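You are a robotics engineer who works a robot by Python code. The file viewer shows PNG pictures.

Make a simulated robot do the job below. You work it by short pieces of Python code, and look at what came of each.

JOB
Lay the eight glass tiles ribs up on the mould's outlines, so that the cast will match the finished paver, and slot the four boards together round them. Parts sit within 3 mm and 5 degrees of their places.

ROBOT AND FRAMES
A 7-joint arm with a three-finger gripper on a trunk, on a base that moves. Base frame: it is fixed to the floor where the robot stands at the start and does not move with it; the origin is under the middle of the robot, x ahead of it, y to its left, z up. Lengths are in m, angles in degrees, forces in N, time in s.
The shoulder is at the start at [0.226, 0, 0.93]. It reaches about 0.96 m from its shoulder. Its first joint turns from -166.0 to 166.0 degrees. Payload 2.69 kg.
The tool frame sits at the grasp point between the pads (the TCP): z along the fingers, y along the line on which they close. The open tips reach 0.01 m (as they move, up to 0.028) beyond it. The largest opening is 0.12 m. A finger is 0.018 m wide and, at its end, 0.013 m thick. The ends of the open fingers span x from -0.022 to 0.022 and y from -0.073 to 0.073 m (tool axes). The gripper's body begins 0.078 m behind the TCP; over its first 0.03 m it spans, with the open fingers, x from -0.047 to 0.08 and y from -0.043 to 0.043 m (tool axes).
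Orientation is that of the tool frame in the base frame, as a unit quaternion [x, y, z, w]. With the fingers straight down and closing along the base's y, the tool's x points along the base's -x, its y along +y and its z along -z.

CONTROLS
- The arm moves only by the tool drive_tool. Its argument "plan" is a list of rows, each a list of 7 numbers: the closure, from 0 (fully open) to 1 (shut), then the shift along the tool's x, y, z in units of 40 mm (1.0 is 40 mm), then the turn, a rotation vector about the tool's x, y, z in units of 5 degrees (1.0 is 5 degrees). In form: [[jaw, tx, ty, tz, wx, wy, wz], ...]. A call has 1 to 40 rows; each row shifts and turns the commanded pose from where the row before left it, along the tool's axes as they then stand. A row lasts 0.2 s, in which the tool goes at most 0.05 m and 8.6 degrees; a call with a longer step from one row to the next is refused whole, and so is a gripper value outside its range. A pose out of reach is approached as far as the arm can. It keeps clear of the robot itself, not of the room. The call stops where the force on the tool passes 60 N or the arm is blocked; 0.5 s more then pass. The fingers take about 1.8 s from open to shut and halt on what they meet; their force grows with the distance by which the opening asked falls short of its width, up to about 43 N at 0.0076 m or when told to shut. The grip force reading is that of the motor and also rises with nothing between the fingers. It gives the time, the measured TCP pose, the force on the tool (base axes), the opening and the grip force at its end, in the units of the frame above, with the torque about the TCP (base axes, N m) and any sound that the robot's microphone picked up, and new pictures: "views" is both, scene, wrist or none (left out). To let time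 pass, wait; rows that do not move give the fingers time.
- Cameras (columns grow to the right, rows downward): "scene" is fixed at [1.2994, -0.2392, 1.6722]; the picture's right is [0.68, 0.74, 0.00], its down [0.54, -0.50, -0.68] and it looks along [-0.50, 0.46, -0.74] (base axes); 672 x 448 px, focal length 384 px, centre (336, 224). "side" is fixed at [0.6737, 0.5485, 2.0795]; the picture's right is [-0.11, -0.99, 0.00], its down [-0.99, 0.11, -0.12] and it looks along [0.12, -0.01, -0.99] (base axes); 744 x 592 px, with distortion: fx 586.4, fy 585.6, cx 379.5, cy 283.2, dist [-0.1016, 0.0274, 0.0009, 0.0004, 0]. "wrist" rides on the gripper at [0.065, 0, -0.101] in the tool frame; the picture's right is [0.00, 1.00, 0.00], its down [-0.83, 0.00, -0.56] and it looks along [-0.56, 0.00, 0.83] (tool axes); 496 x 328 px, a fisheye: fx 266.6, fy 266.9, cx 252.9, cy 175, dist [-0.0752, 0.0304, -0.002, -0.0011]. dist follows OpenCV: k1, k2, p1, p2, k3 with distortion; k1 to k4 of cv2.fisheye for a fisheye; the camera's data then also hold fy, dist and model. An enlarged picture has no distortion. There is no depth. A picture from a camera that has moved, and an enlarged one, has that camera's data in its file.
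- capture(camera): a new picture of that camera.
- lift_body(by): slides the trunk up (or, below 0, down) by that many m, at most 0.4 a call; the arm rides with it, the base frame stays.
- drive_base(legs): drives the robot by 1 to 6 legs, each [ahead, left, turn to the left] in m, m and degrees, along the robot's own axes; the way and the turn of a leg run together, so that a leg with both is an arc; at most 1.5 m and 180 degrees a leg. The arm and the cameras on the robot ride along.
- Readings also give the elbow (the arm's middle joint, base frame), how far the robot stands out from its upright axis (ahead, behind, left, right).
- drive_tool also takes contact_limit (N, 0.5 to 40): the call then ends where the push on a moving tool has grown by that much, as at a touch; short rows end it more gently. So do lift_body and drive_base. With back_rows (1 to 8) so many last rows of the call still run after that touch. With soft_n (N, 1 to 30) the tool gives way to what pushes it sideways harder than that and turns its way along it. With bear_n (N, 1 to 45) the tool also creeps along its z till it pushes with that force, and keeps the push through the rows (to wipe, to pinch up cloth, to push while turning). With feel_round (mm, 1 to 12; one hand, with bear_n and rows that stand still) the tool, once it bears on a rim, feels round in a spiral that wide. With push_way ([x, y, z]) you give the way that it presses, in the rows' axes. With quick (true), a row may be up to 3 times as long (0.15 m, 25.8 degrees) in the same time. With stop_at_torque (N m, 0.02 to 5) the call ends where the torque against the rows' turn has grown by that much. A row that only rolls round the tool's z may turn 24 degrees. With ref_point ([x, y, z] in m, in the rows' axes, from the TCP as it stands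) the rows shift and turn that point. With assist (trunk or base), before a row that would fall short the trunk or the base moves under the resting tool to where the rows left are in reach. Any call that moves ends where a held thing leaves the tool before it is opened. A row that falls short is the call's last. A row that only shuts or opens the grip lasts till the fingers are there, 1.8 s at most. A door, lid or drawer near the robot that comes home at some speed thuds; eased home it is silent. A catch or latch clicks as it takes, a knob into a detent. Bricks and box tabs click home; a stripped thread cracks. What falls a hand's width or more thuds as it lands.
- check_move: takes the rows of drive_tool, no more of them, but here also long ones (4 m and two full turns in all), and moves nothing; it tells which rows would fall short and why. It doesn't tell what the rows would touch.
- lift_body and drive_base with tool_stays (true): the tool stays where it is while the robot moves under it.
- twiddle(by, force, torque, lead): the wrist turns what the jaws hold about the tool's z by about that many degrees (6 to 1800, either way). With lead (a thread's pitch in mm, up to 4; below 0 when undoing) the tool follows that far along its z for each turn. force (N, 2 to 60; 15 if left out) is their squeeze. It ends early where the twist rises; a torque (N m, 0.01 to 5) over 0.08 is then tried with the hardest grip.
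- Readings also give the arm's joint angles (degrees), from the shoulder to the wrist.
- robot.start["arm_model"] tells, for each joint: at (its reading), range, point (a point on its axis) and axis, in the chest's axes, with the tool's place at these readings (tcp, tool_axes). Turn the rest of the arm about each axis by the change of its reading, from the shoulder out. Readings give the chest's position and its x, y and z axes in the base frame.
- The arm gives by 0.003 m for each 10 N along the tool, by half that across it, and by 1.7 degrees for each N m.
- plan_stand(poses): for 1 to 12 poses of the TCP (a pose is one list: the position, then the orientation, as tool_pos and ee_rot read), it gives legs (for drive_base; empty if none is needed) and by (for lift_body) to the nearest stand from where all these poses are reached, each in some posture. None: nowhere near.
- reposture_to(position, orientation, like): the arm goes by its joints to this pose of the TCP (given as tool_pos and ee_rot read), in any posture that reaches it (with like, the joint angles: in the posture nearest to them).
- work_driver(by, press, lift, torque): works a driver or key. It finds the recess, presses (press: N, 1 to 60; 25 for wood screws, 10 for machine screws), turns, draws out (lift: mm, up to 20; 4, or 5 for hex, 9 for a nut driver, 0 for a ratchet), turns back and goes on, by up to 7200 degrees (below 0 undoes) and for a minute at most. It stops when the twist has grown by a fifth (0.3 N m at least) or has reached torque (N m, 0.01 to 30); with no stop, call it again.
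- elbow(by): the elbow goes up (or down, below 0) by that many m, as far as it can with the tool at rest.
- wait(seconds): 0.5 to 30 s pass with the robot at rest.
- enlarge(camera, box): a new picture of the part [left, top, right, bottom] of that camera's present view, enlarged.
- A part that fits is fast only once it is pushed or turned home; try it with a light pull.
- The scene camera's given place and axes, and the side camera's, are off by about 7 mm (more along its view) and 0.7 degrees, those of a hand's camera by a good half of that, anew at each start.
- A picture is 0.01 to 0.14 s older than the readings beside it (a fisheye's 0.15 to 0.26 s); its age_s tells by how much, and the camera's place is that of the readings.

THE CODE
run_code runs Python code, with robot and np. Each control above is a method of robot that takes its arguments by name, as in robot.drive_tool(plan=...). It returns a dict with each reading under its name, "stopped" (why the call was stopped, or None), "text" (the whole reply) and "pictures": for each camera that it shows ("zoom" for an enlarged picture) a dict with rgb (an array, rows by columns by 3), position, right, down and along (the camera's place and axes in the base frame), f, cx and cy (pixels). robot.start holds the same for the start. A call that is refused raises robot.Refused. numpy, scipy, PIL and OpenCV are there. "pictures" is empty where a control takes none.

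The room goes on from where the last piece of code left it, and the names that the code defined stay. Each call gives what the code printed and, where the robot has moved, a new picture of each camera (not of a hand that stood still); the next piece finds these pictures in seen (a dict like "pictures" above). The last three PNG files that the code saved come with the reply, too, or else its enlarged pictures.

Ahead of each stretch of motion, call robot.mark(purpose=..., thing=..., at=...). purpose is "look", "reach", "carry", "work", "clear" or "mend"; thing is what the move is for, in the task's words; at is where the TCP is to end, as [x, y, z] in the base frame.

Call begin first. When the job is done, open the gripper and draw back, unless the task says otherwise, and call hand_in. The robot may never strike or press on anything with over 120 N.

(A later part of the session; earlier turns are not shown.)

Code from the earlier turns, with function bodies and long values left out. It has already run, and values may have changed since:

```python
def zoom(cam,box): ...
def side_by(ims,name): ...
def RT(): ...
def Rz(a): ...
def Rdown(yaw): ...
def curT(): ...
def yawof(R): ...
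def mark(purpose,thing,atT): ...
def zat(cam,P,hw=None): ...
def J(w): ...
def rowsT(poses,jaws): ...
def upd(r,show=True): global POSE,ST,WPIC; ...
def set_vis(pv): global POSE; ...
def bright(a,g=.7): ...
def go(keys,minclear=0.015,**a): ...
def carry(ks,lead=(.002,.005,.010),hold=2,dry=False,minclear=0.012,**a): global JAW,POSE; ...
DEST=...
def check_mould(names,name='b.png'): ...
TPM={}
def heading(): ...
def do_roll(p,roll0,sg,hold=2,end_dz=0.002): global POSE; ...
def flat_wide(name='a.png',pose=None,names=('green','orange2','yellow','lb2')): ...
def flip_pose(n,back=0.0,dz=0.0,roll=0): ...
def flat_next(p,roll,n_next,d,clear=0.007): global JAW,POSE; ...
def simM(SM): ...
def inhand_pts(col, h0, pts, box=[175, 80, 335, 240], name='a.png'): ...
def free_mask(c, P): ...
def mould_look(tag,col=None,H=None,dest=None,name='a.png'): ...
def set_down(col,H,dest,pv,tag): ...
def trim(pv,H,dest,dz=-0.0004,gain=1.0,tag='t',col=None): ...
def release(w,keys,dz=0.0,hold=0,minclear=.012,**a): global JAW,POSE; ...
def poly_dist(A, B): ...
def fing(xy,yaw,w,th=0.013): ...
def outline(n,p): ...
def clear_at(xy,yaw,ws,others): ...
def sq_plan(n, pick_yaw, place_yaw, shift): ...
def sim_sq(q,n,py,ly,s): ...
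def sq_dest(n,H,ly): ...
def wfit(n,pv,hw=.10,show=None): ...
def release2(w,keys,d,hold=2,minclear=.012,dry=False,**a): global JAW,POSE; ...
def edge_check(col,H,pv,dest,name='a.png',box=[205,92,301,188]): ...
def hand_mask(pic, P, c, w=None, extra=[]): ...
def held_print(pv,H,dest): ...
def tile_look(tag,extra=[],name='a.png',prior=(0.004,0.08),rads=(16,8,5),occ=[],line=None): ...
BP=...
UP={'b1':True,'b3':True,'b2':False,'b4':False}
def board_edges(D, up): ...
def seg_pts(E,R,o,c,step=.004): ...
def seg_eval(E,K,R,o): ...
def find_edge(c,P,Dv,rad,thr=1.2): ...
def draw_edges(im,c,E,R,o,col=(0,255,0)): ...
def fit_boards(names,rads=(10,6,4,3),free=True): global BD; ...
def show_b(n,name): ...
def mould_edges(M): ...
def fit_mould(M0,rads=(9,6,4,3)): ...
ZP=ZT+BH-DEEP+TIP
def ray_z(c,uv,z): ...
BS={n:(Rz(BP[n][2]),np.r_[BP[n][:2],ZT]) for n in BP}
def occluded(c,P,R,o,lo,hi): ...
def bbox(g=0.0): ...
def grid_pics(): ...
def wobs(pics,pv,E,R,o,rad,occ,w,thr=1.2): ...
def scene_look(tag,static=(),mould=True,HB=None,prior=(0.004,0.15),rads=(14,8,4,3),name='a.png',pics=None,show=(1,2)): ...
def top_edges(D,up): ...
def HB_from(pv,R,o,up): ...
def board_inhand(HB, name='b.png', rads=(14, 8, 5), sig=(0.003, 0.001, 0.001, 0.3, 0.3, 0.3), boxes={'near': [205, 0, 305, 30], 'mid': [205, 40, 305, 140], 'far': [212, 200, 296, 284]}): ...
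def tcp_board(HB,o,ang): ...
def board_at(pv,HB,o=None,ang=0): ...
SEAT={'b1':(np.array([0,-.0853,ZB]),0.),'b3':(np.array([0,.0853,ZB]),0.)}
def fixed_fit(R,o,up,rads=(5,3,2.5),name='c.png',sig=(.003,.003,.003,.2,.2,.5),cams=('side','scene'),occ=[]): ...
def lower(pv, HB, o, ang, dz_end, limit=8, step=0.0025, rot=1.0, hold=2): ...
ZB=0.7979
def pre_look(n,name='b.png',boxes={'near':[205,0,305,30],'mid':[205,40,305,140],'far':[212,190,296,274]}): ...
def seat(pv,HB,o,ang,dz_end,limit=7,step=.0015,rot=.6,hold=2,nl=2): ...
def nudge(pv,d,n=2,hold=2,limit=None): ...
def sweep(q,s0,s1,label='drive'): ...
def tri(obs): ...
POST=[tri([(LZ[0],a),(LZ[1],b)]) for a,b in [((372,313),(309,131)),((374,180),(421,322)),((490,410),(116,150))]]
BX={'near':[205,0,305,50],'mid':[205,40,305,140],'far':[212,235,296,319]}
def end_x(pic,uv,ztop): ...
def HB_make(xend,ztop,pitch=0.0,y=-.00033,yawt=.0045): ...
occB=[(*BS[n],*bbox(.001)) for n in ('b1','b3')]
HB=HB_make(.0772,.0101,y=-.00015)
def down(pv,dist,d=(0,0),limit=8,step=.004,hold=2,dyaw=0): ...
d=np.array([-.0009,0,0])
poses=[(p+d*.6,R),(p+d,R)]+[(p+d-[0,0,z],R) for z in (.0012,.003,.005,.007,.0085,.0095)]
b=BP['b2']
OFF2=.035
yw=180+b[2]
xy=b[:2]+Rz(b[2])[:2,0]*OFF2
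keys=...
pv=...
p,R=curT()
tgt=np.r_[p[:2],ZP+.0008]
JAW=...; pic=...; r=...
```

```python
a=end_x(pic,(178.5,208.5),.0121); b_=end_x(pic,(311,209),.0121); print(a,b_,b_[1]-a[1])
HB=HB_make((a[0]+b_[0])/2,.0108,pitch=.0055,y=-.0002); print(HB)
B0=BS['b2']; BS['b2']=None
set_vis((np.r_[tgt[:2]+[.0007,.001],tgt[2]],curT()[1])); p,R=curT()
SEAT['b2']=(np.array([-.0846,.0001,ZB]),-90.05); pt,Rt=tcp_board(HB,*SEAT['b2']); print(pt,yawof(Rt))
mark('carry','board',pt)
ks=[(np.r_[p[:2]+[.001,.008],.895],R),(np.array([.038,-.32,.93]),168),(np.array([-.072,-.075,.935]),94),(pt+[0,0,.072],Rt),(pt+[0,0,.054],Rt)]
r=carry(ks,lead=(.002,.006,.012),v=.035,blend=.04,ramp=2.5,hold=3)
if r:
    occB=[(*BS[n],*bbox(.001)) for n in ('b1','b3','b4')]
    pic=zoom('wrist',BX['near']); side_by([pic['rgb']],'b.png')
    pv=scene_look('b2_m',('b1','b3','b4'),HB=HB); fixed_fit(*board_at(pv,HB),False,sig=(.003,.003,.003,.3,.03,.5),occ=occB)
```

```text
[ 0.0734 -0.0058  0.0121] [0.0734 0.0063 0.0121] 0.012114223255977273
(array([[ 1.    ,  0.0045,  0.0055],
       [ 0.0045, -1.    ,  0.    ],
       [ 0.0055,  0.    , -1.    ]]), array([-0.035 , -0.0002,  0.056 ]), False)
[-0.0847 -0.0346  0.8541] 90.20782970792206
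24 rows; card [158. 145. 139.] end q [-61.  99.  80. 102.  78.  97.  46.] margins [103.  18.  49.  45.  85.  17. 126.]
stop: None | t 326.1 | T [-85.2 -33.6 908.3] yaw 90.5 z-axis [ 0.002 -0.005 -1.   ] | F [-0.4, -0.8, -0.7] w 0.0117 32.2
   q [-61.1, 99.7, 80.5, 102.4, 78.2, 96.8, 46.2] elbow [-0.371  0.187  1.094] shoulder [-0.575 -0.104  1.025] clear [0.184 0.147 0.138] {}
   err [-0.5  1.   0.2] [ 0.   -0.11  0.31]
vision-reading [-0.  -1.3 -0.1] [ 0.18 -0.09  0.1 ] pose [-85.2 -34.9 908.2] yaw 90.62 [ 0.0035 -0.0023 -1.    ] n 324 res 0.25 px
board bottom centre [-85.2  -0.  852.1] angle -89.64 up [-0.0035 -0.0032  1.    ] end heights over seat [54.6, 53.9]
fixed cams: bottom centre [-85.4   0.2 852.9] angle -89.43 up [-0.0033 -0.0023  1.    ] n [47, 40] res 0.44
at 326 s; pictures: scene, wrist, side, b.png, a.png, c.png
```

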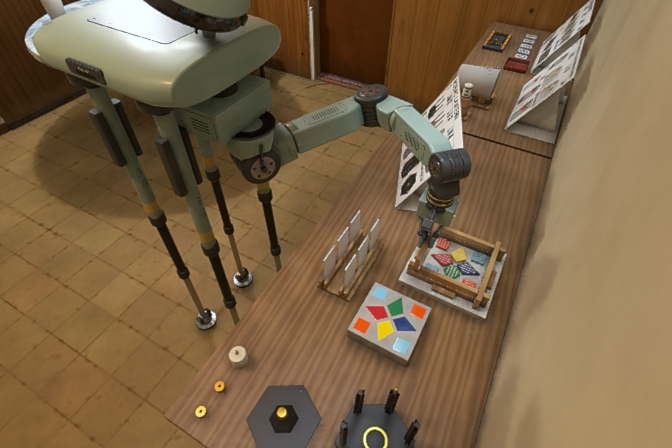

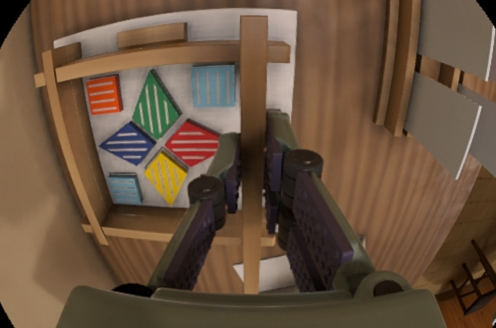

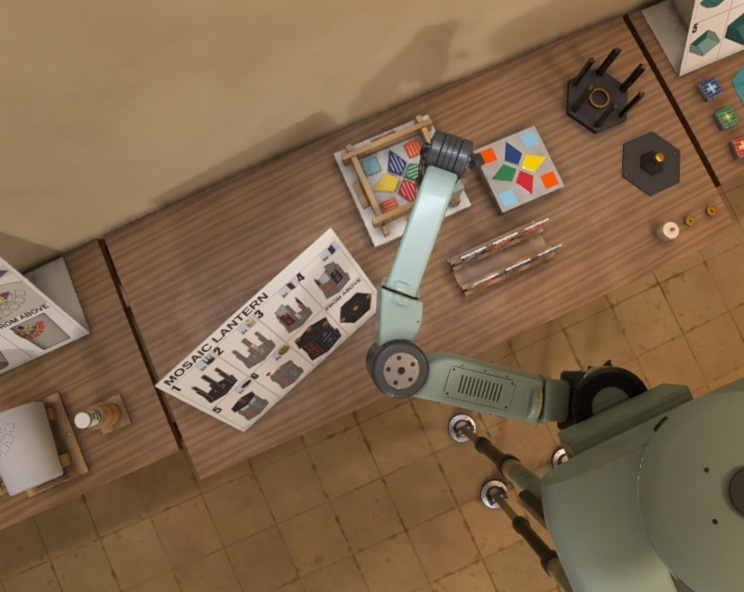

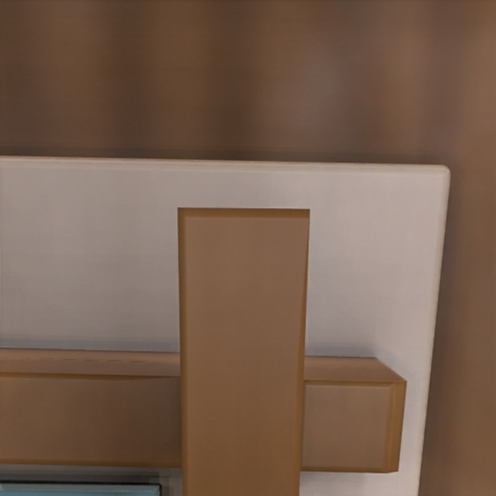

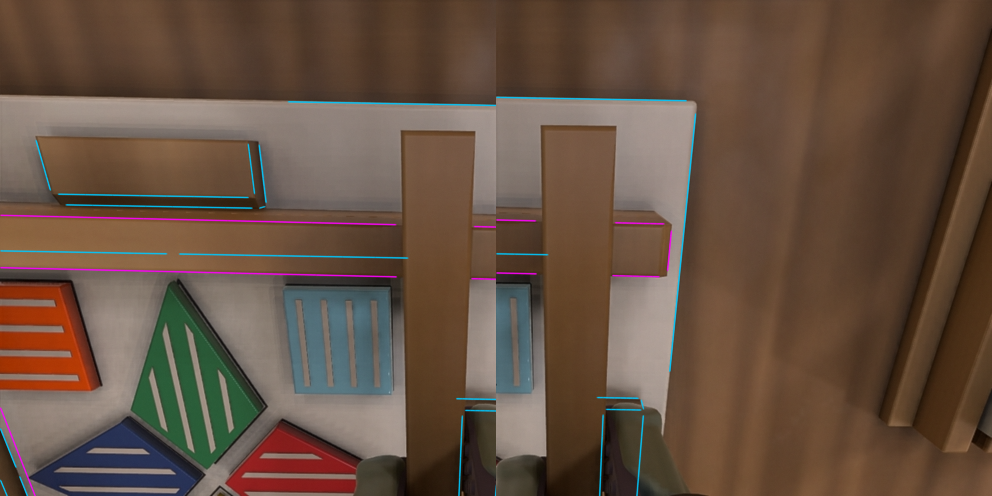

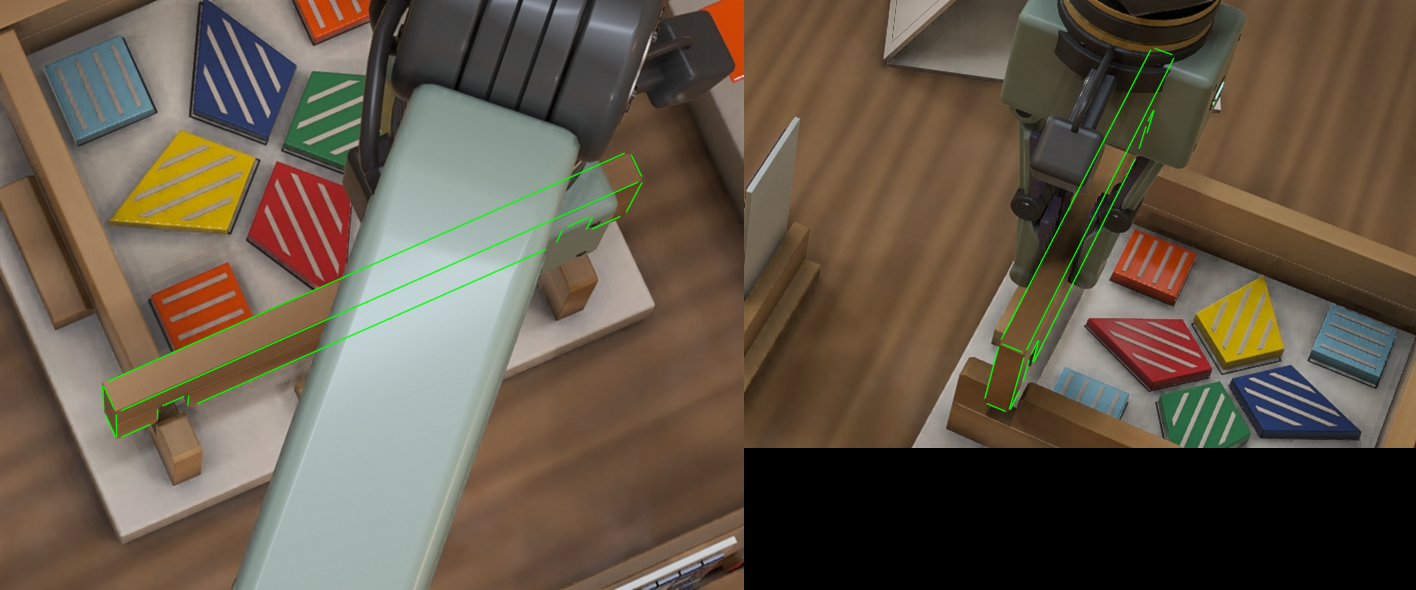

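```python
mark('carry','board',pt)
r=down(pv,.028,d=(.0003,0),dyaw=-.4)
pv=scene_look('b2_m2',('b1','b3','b4'),HB=HB,name=None); fixed_fit(*board_at(pv,HB),False,sig=(.003,.003,.003,.3,.03,.5),occ=occB)
```

```text
stop: None | t 328.7 | T [-83.6 -32.7 879.1] yaw 90.1 z-axis [ 0.    -0.006 -1.   ] | F [-0.9, 0.9, -0.4] w 0.0117 32.2
   q [-61.2, 97.7, 83.0, 103.2, 80.6, 94.7, 46.4] elbow [-0.365  0.192  1.079] shoulder [-0.575 -0.104  1.025] clear [0.17  0.132 0.136] {}
   F (u,v,z) [-0.1 -0.2 -0.6] torque [0. 0. 0.]
vision-reading [-0.4 -3.1  0.5] [ 0.25 -0.12  0.01] pose [-84.  -35.8 879.6] yaw 90.16 [ 0.0022 -0.0021 -1.    ] n 307 res 0.30 px
board bottom centre [-83.8  -0.8 823.5] angle -90.10 up [-0.0022 -0.0034  1.    ] end heights over seat [26.0, 25.2]
fixed cams: bottom centre [-83.6  -0.5 822.3] angle -90.16 up [-0.0021  0.001   1.    ] n [40, 36] res 0.41
at 329 s; pictures: scene, wrist, side, c.png
```

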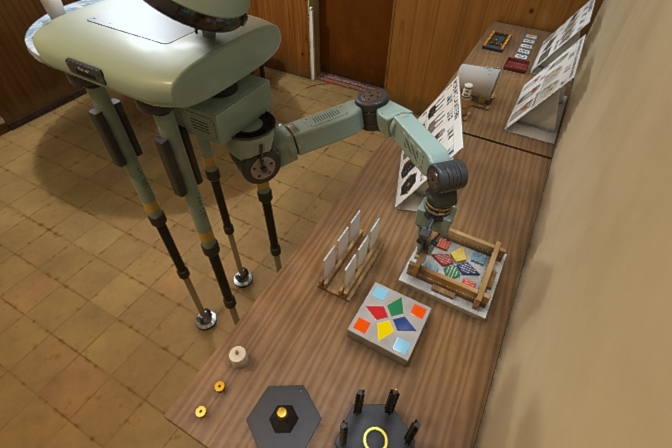

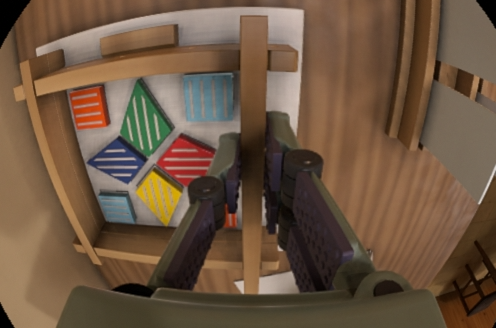

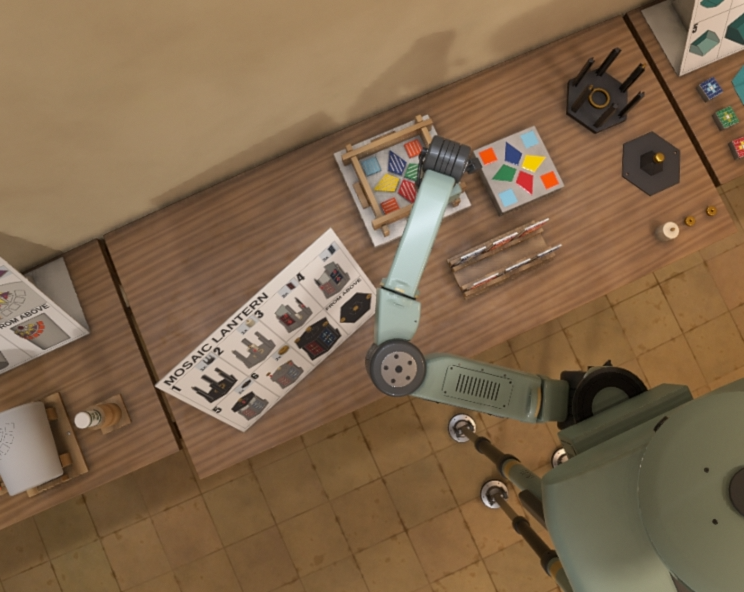

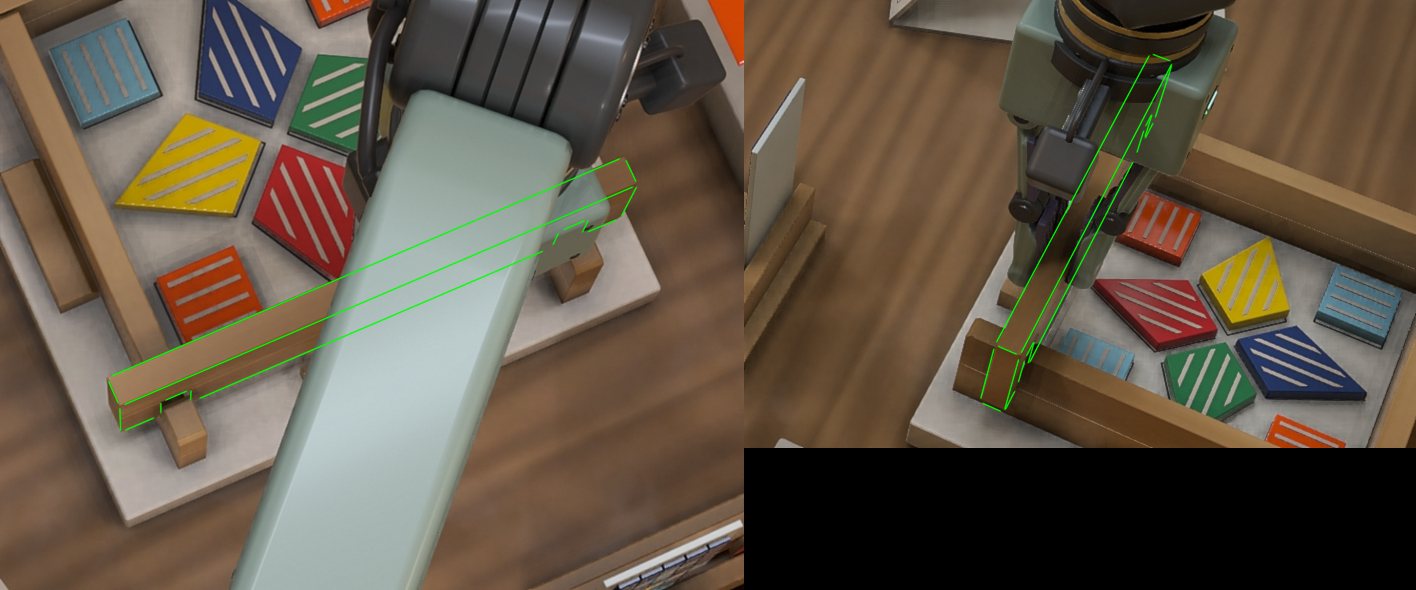

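```python
set_vis(pv); p,R=curT(); d=np.array([-.0005,.0004,0])
poses=[(p+d*.6,R),(p+d-[0,0,.0007],R)]+[(p+d-[0,0,z],R) for z in (.0025,.0045,.007,.010,.013,.0155,.017)]
r=robot.drive_tool(plan=rowsT(poses,[JAW]*len(poses))+[[JAW,0,0,0,0,0,0]]*2,contact_limit=8); upd(r); print(np.round(RT().T@np.array(r.get('mean force') or r['contact_force']),1),np.round(RT().T@np.array(r['ft_torque']),2))
pv=scene_look('b2_m3',('b4',),HB=HB,name=None); fixed_fit(*board_at(pv,HB),False,sig=(.003,.003,.003,.3,.03,.5),occ=occB)
```

```text
stop: None | t 331.1 | T [-83.3 -33.7 862.4] yaw 90.1 z-axis [-0.    -0.005 -1.   ] | F [-1.1, 0.0, -0.2] w 0.0117 32.9
   q [-61.1, 95.8, 83.9, 103.8, 82.7, 94.2, 46.2] elbow [-0.367  0.191  1.065] shoulder [-0.575 -0.104  1.025] clear [0.165 0.127 0.137] {}
[ 0.2 -0.2 -0.6] [-0.    0.05 -0.01]
vision-reading [ 0.2 -1.7 -0.7] [ 0.15 -0.1   0.05] pose [-83.1 -35.5 861.8] yaw 90.14 [ 0.0014 -0.0027 -1.    ] n 171 res 0.25 px
board bottom centre [-82.9  -0.6 805.7] angle -90.11 up [-0.0014 -0.0028  1.    ] end heights over seat [8.1, 7.5]
fixed cams: bottom centre [-82.9  -0.4 805.3] angle -90.13 up [-0.0014 -0.0025  1.    ] n [28, 25] res 0.30
at 331 s; pictures: scene, wrist, side, c.png
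```

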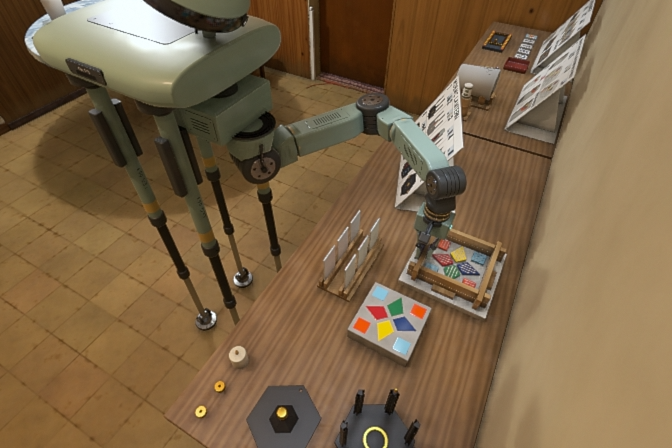

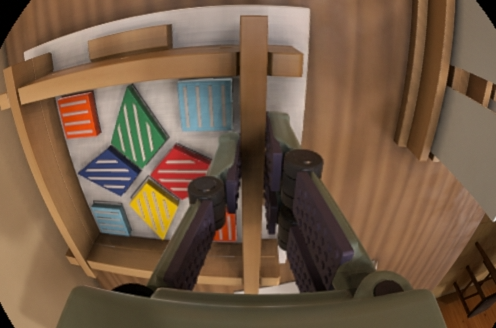

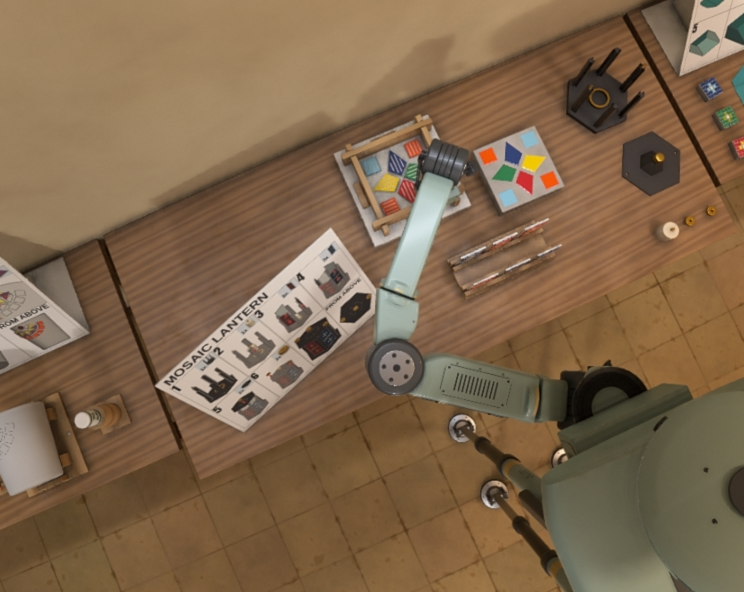

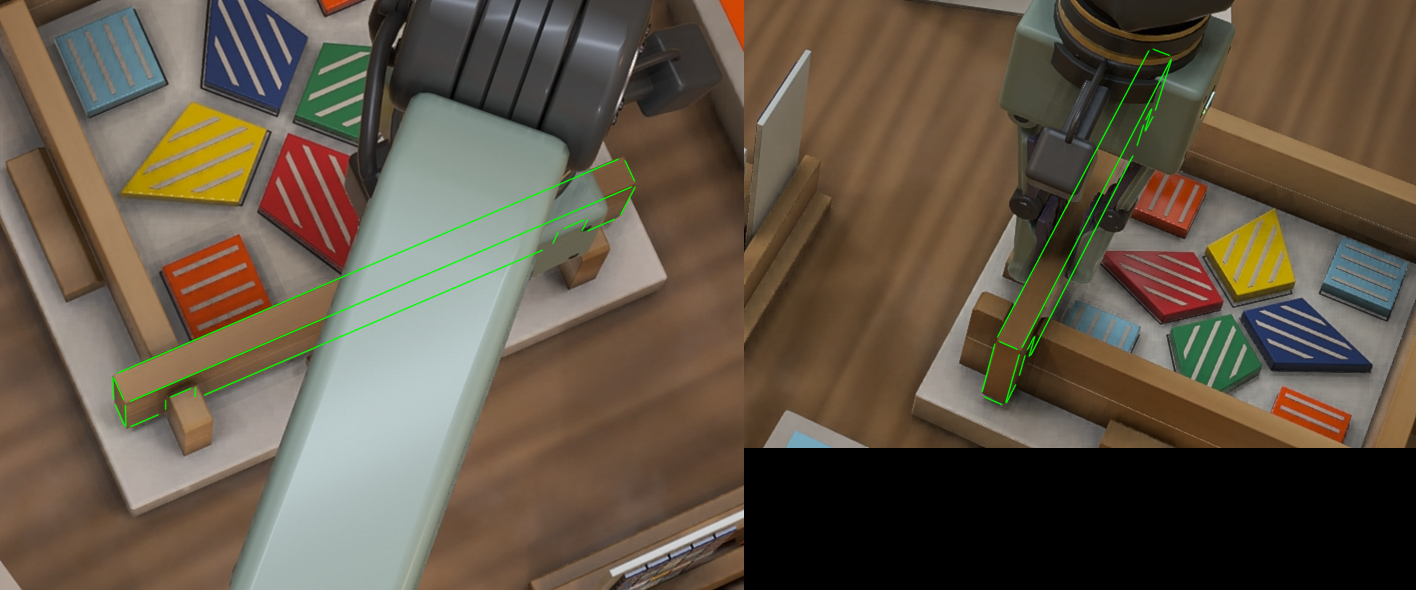

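```python
set_vis(pv); p,R=curT(); d=np.array([-.0018,.0002,0])
poses=[(p+d*.6,R),(p+d,R),(p+d-[0,0,.0003],R)]+[(p+d-[0,0,z],R) for z in (.0015,.003,.005,.0066,.0076)]
r=robot.drive_tool(plan=rowsT(poses,[JAW]*len(poses))+[[JAW,0,0,0,0,0,0]]*2,contact_limit=9); upd(r); print(np.round(RT().T@np.array(r.get('mean force') or r['contact_force']),1),np.round(RT().T@np.array(r['ft_torque']),2))
pv=scene_look('b2_m4',('b4',),HB=HB,name=None); fixed_fit(*board_at(pv,HB),False,sig=(.003,.003,.003,.3,.03,.5),occ=occB)
```

```text
stop: None | t 333.3 | T [-85.8 -32.6 854.9] yaw 90.0 z-axis [ 0.008 -0.006 -1.   ] | F [2.8, 0.6, 0.4] w 0.0117 33.2
   q [-61.8, 95.3, 84.4, 104.8, 83.5, 93.4, 46.0] elbow [-0.367  0.194  1.062] shoulder [-0.575 -0.104  1.025] clear [0.163 0.124 0.134] {}
[ 2.7 -0.6  0.7] [-0.04 -0.14 -0.06]
vision-reading [ 0.6 -1.8  0. ] [ 0.14 -0.07  0.08] pose [-85.2 -34.4 854.9] yaw 90.10 [ 0.0088 -0.0033 -1.    ] n 192 res 0.28 px
board bottom centre [-84.6   0.4 798.8] angle -90.16 up [-0.0088 -0.0022  1.    ] end heights over seat [1.1, 0.6]
fixed cams: bottom centre [-84.8   0.5 798.3] angle -90.23 up [-0.0088 -0.002   1.    ] n [29, 24] res 0.24
at 333 s; pictures: scene, wrist, side, c.png
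```

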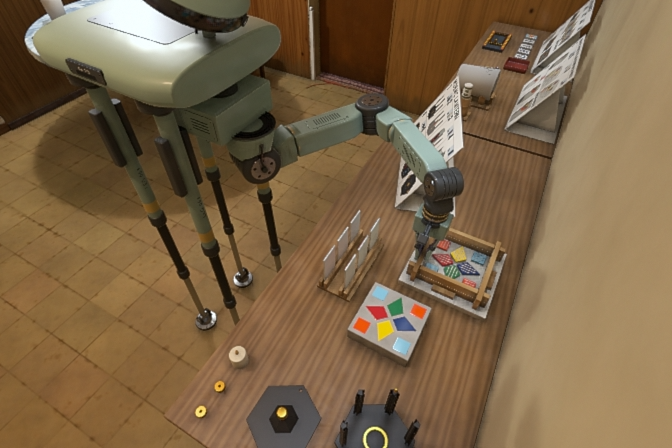

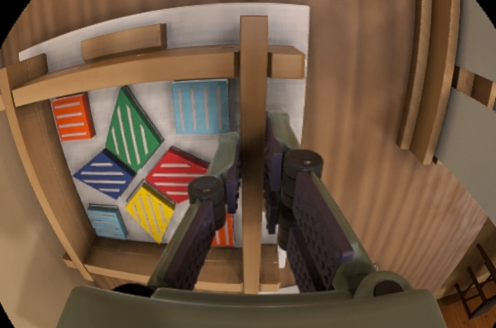

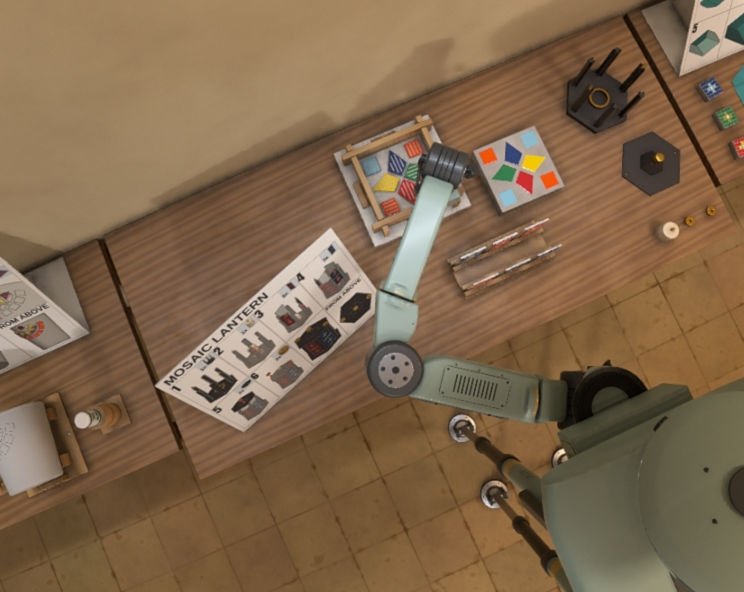

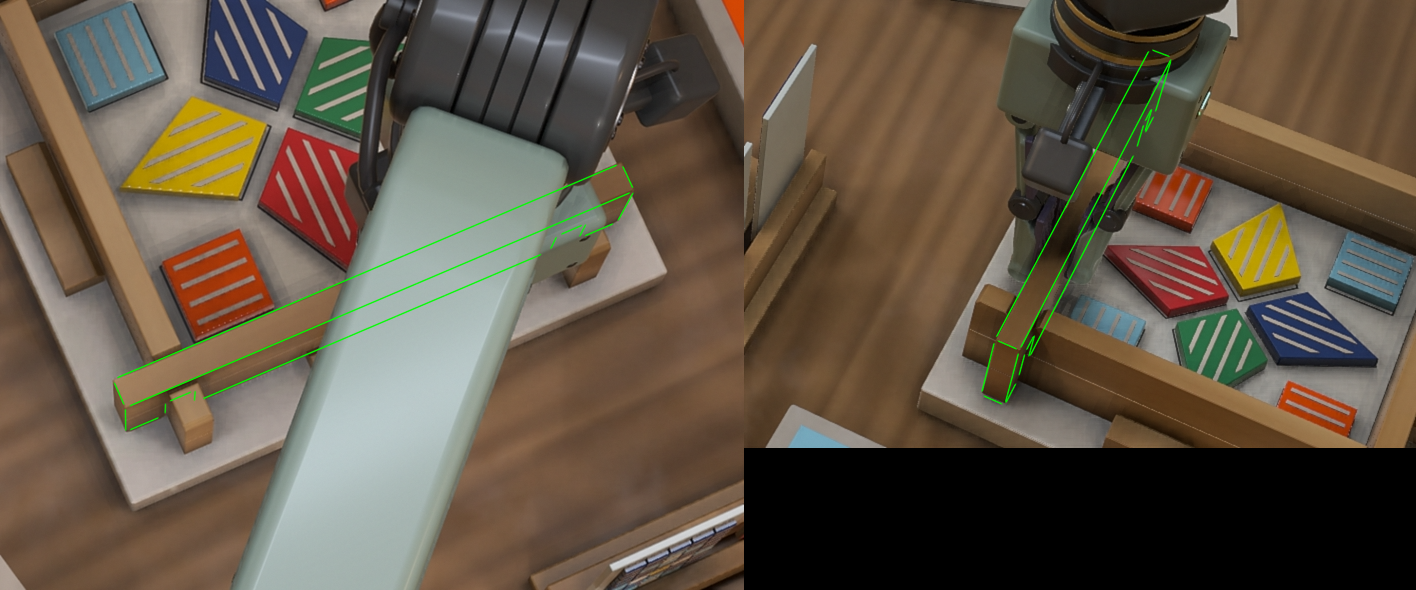

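```python
set_vis(pv); p,R=curT(); BS['b2']=(Rz(-90.15),np.array([-.0846,.0004,ZB]))
end=np.array([-.21,-.17,1.0])
mark('clear','board',end)
keys=[(p+[0,0,.04],R,J(.023)),(p+[-.015,-.015,.10],R,J(.06)),(end,90,0.0)]
r=release2(.023,keys,[.0003,0,-0.0009],v=.03,blend=.04,hold=3)
for n in ('b1','b3','b4','b2'):
    BS[n]=fixed_fit(*BS[n],UP[n],name=None,sig=(.003,.003,.003,.15,.15,.5),occ=[(*BS[m],*bbox(.001)) for m in BS if m!=n])
TP0=dict(TPM)
check_mould(list(DEST),name='b.png')
cs=[zat('side',[0,0,.82],80),zat('scene',[0,0,.82],66)]; side_by([c['rgb'] for c in cs],'a.png')
```

```text
17 rows; card [167. 128. 137.] end q [-56. 110.  67. 119.  61.  99.  20.] margins [103.  14.  63.  28.  81.  14. 126.]
stop: None | t 337.0 | T [-209.3 -166.5 1000.8] yaw 89.8 z-axis [-0.009 -0.002 -1.   ] | F [-0.2, 0.5, -0.5] w 0.1199 0.2
   q [-56.3, 109.9, 66.7, 118.8, 60.5, 99.3, 20.6] elbow [-0.357  0.156  1.159] shoulder [-0.575 -0.104  1.025] clear [0.214 0.224 0.29 ] {}
   err [0.7 3.5 0.8]
fixed cams: bottom centre [ -0.1 -84.8 797.9] angle -0.20 up [-0.0003  0.0012  1.    ] n [76, 65] res 0.20
fixed cams: bottom centre [  0.1  84.6 798. ] angle -0.18 up [-0.0009  0.0002  1.    ] n [71, 62] res 0.17
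fixed cams: bottom centre [ 85.   -0.4 797.8] angle -90.03 up [ 0.0003 -0.0016  1.    ] n [51, 41] res 0.25
fixed cams: bottom centre [-85.2   0.7 798.1] angle -90.12 up [ 0.0007 -0.002   1.    ] n [53, 58] res 0.34
red [-34.3  -0.2] 180.1 41 0.08
    off by [ 0.22 -0.17] 0.06
yellow [-0.4 36.5] 90.5 67 0.65
    off by [-0.39  1.94] 0.53
blue [34.8 -0.8] -0.8 56 0.65
    off by [ 0.27 -0.79] -0.76
green [  0.6 -34.8] 270.0 51 0.4
    off by [ 0.58 -0.32] -0.01
lb2 [51.9 52.7] -0.1 73 0.52
    off by [-0.3  0.5] -0.12
lb1 [-52.7 -52.5] 0.1 54 0.43
    off by [-0.51 -0.32] 0.12
orange2 [-52.4  51.1] 0.2 49 0.65
    off by [-0.17 -1.09] 0.18
orange1 [ 52. -52.] -0.5 50 0.52
    off by [-0.2   0.14] -0.54
at 337 s; pictures: scene, wrist, side, b.png, a.png
```

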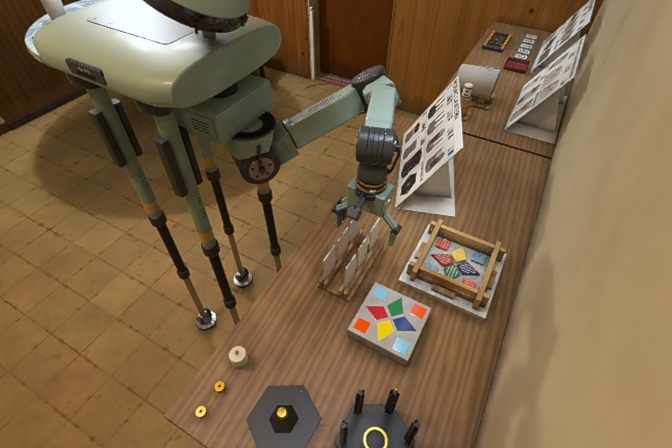

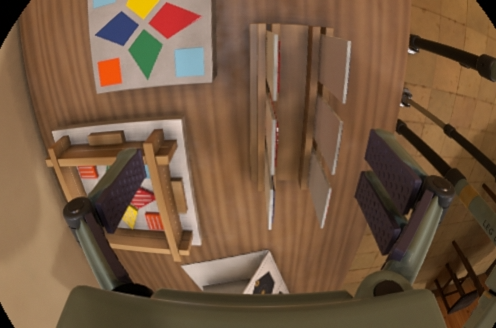

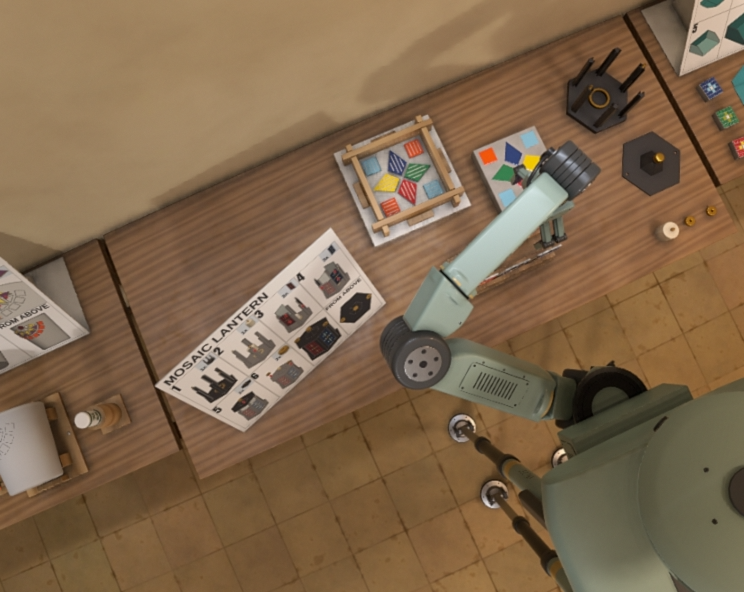

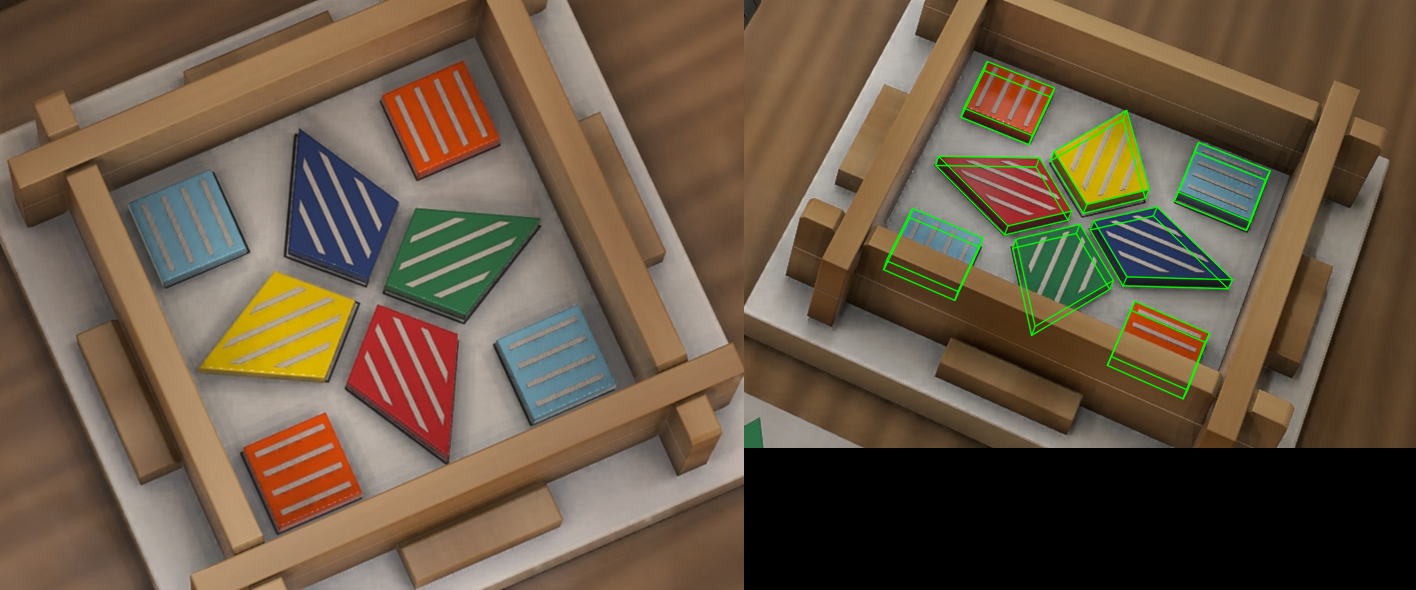

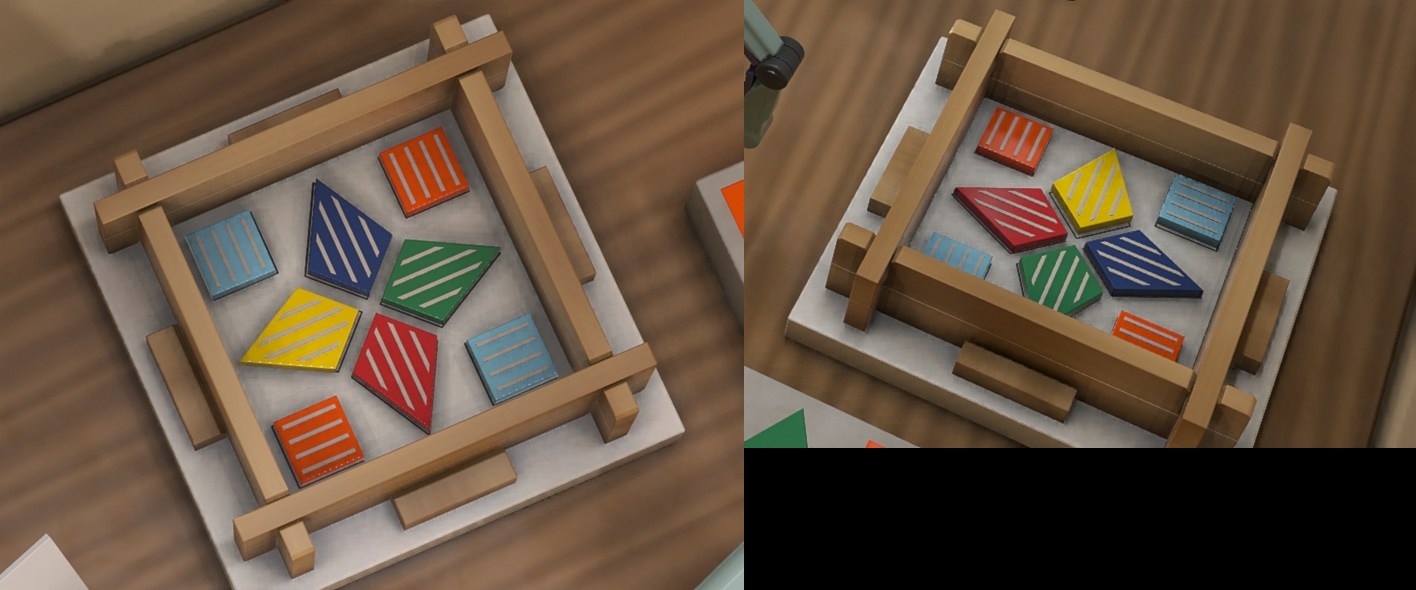

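```python
a=robot.start['pictures']; out=[]
for k in ('side','scene'):
    if k in a:
        A=a[k]['rgb'].astype(int); B=robot.capture(camera=k)['pictures'][k]['rgb'].astype(int)
        out.append((k,A.astype(np.uint8),np.clip(np.abs(A-B)*3,0,255).astype(np.uint8)))
for (k,A,D),nm in zip(out,('a.png','b.png')): side_by([A,D],nm)
print([o[0] for o in out])
```

```text
['side', 'scene']
at 337 s; pictures: a.png, b.png
```

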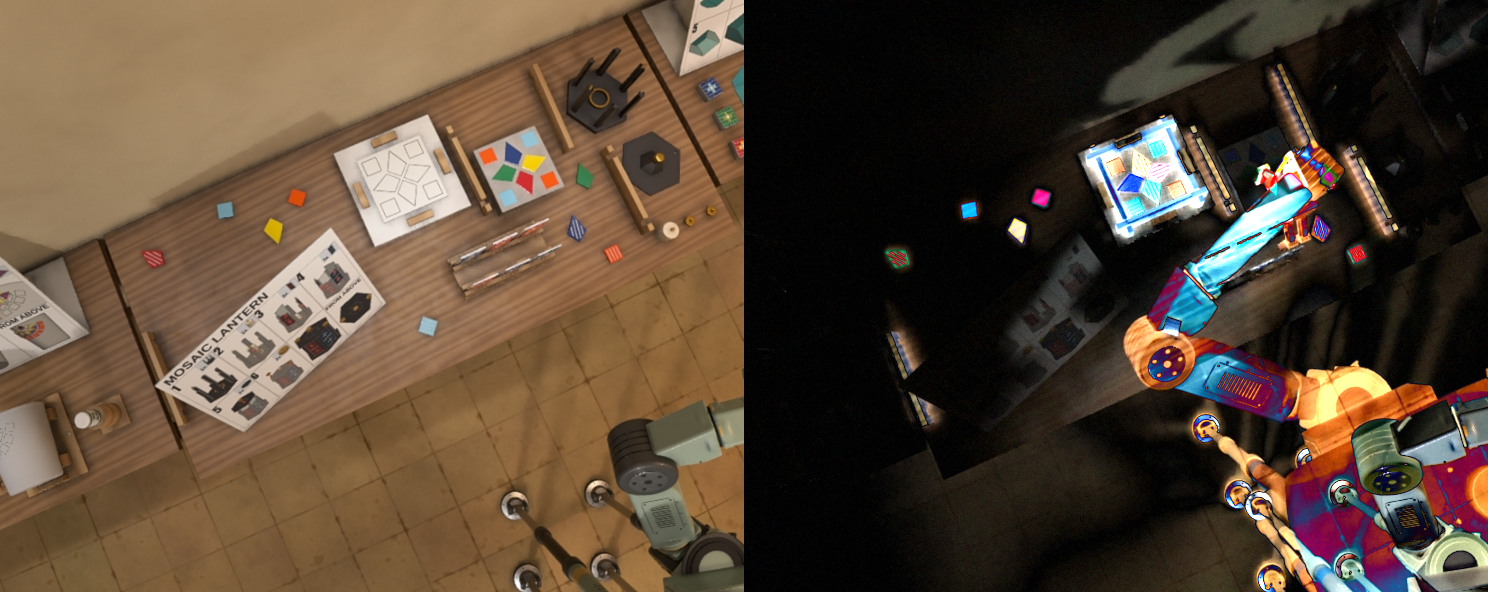

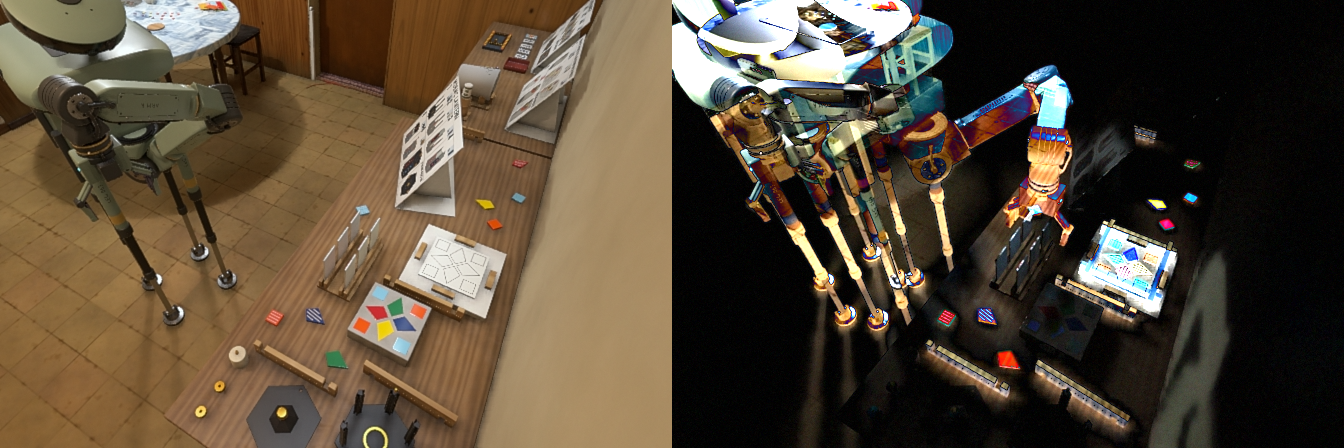

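Request:
hand_in()

```text
Handed in.
```

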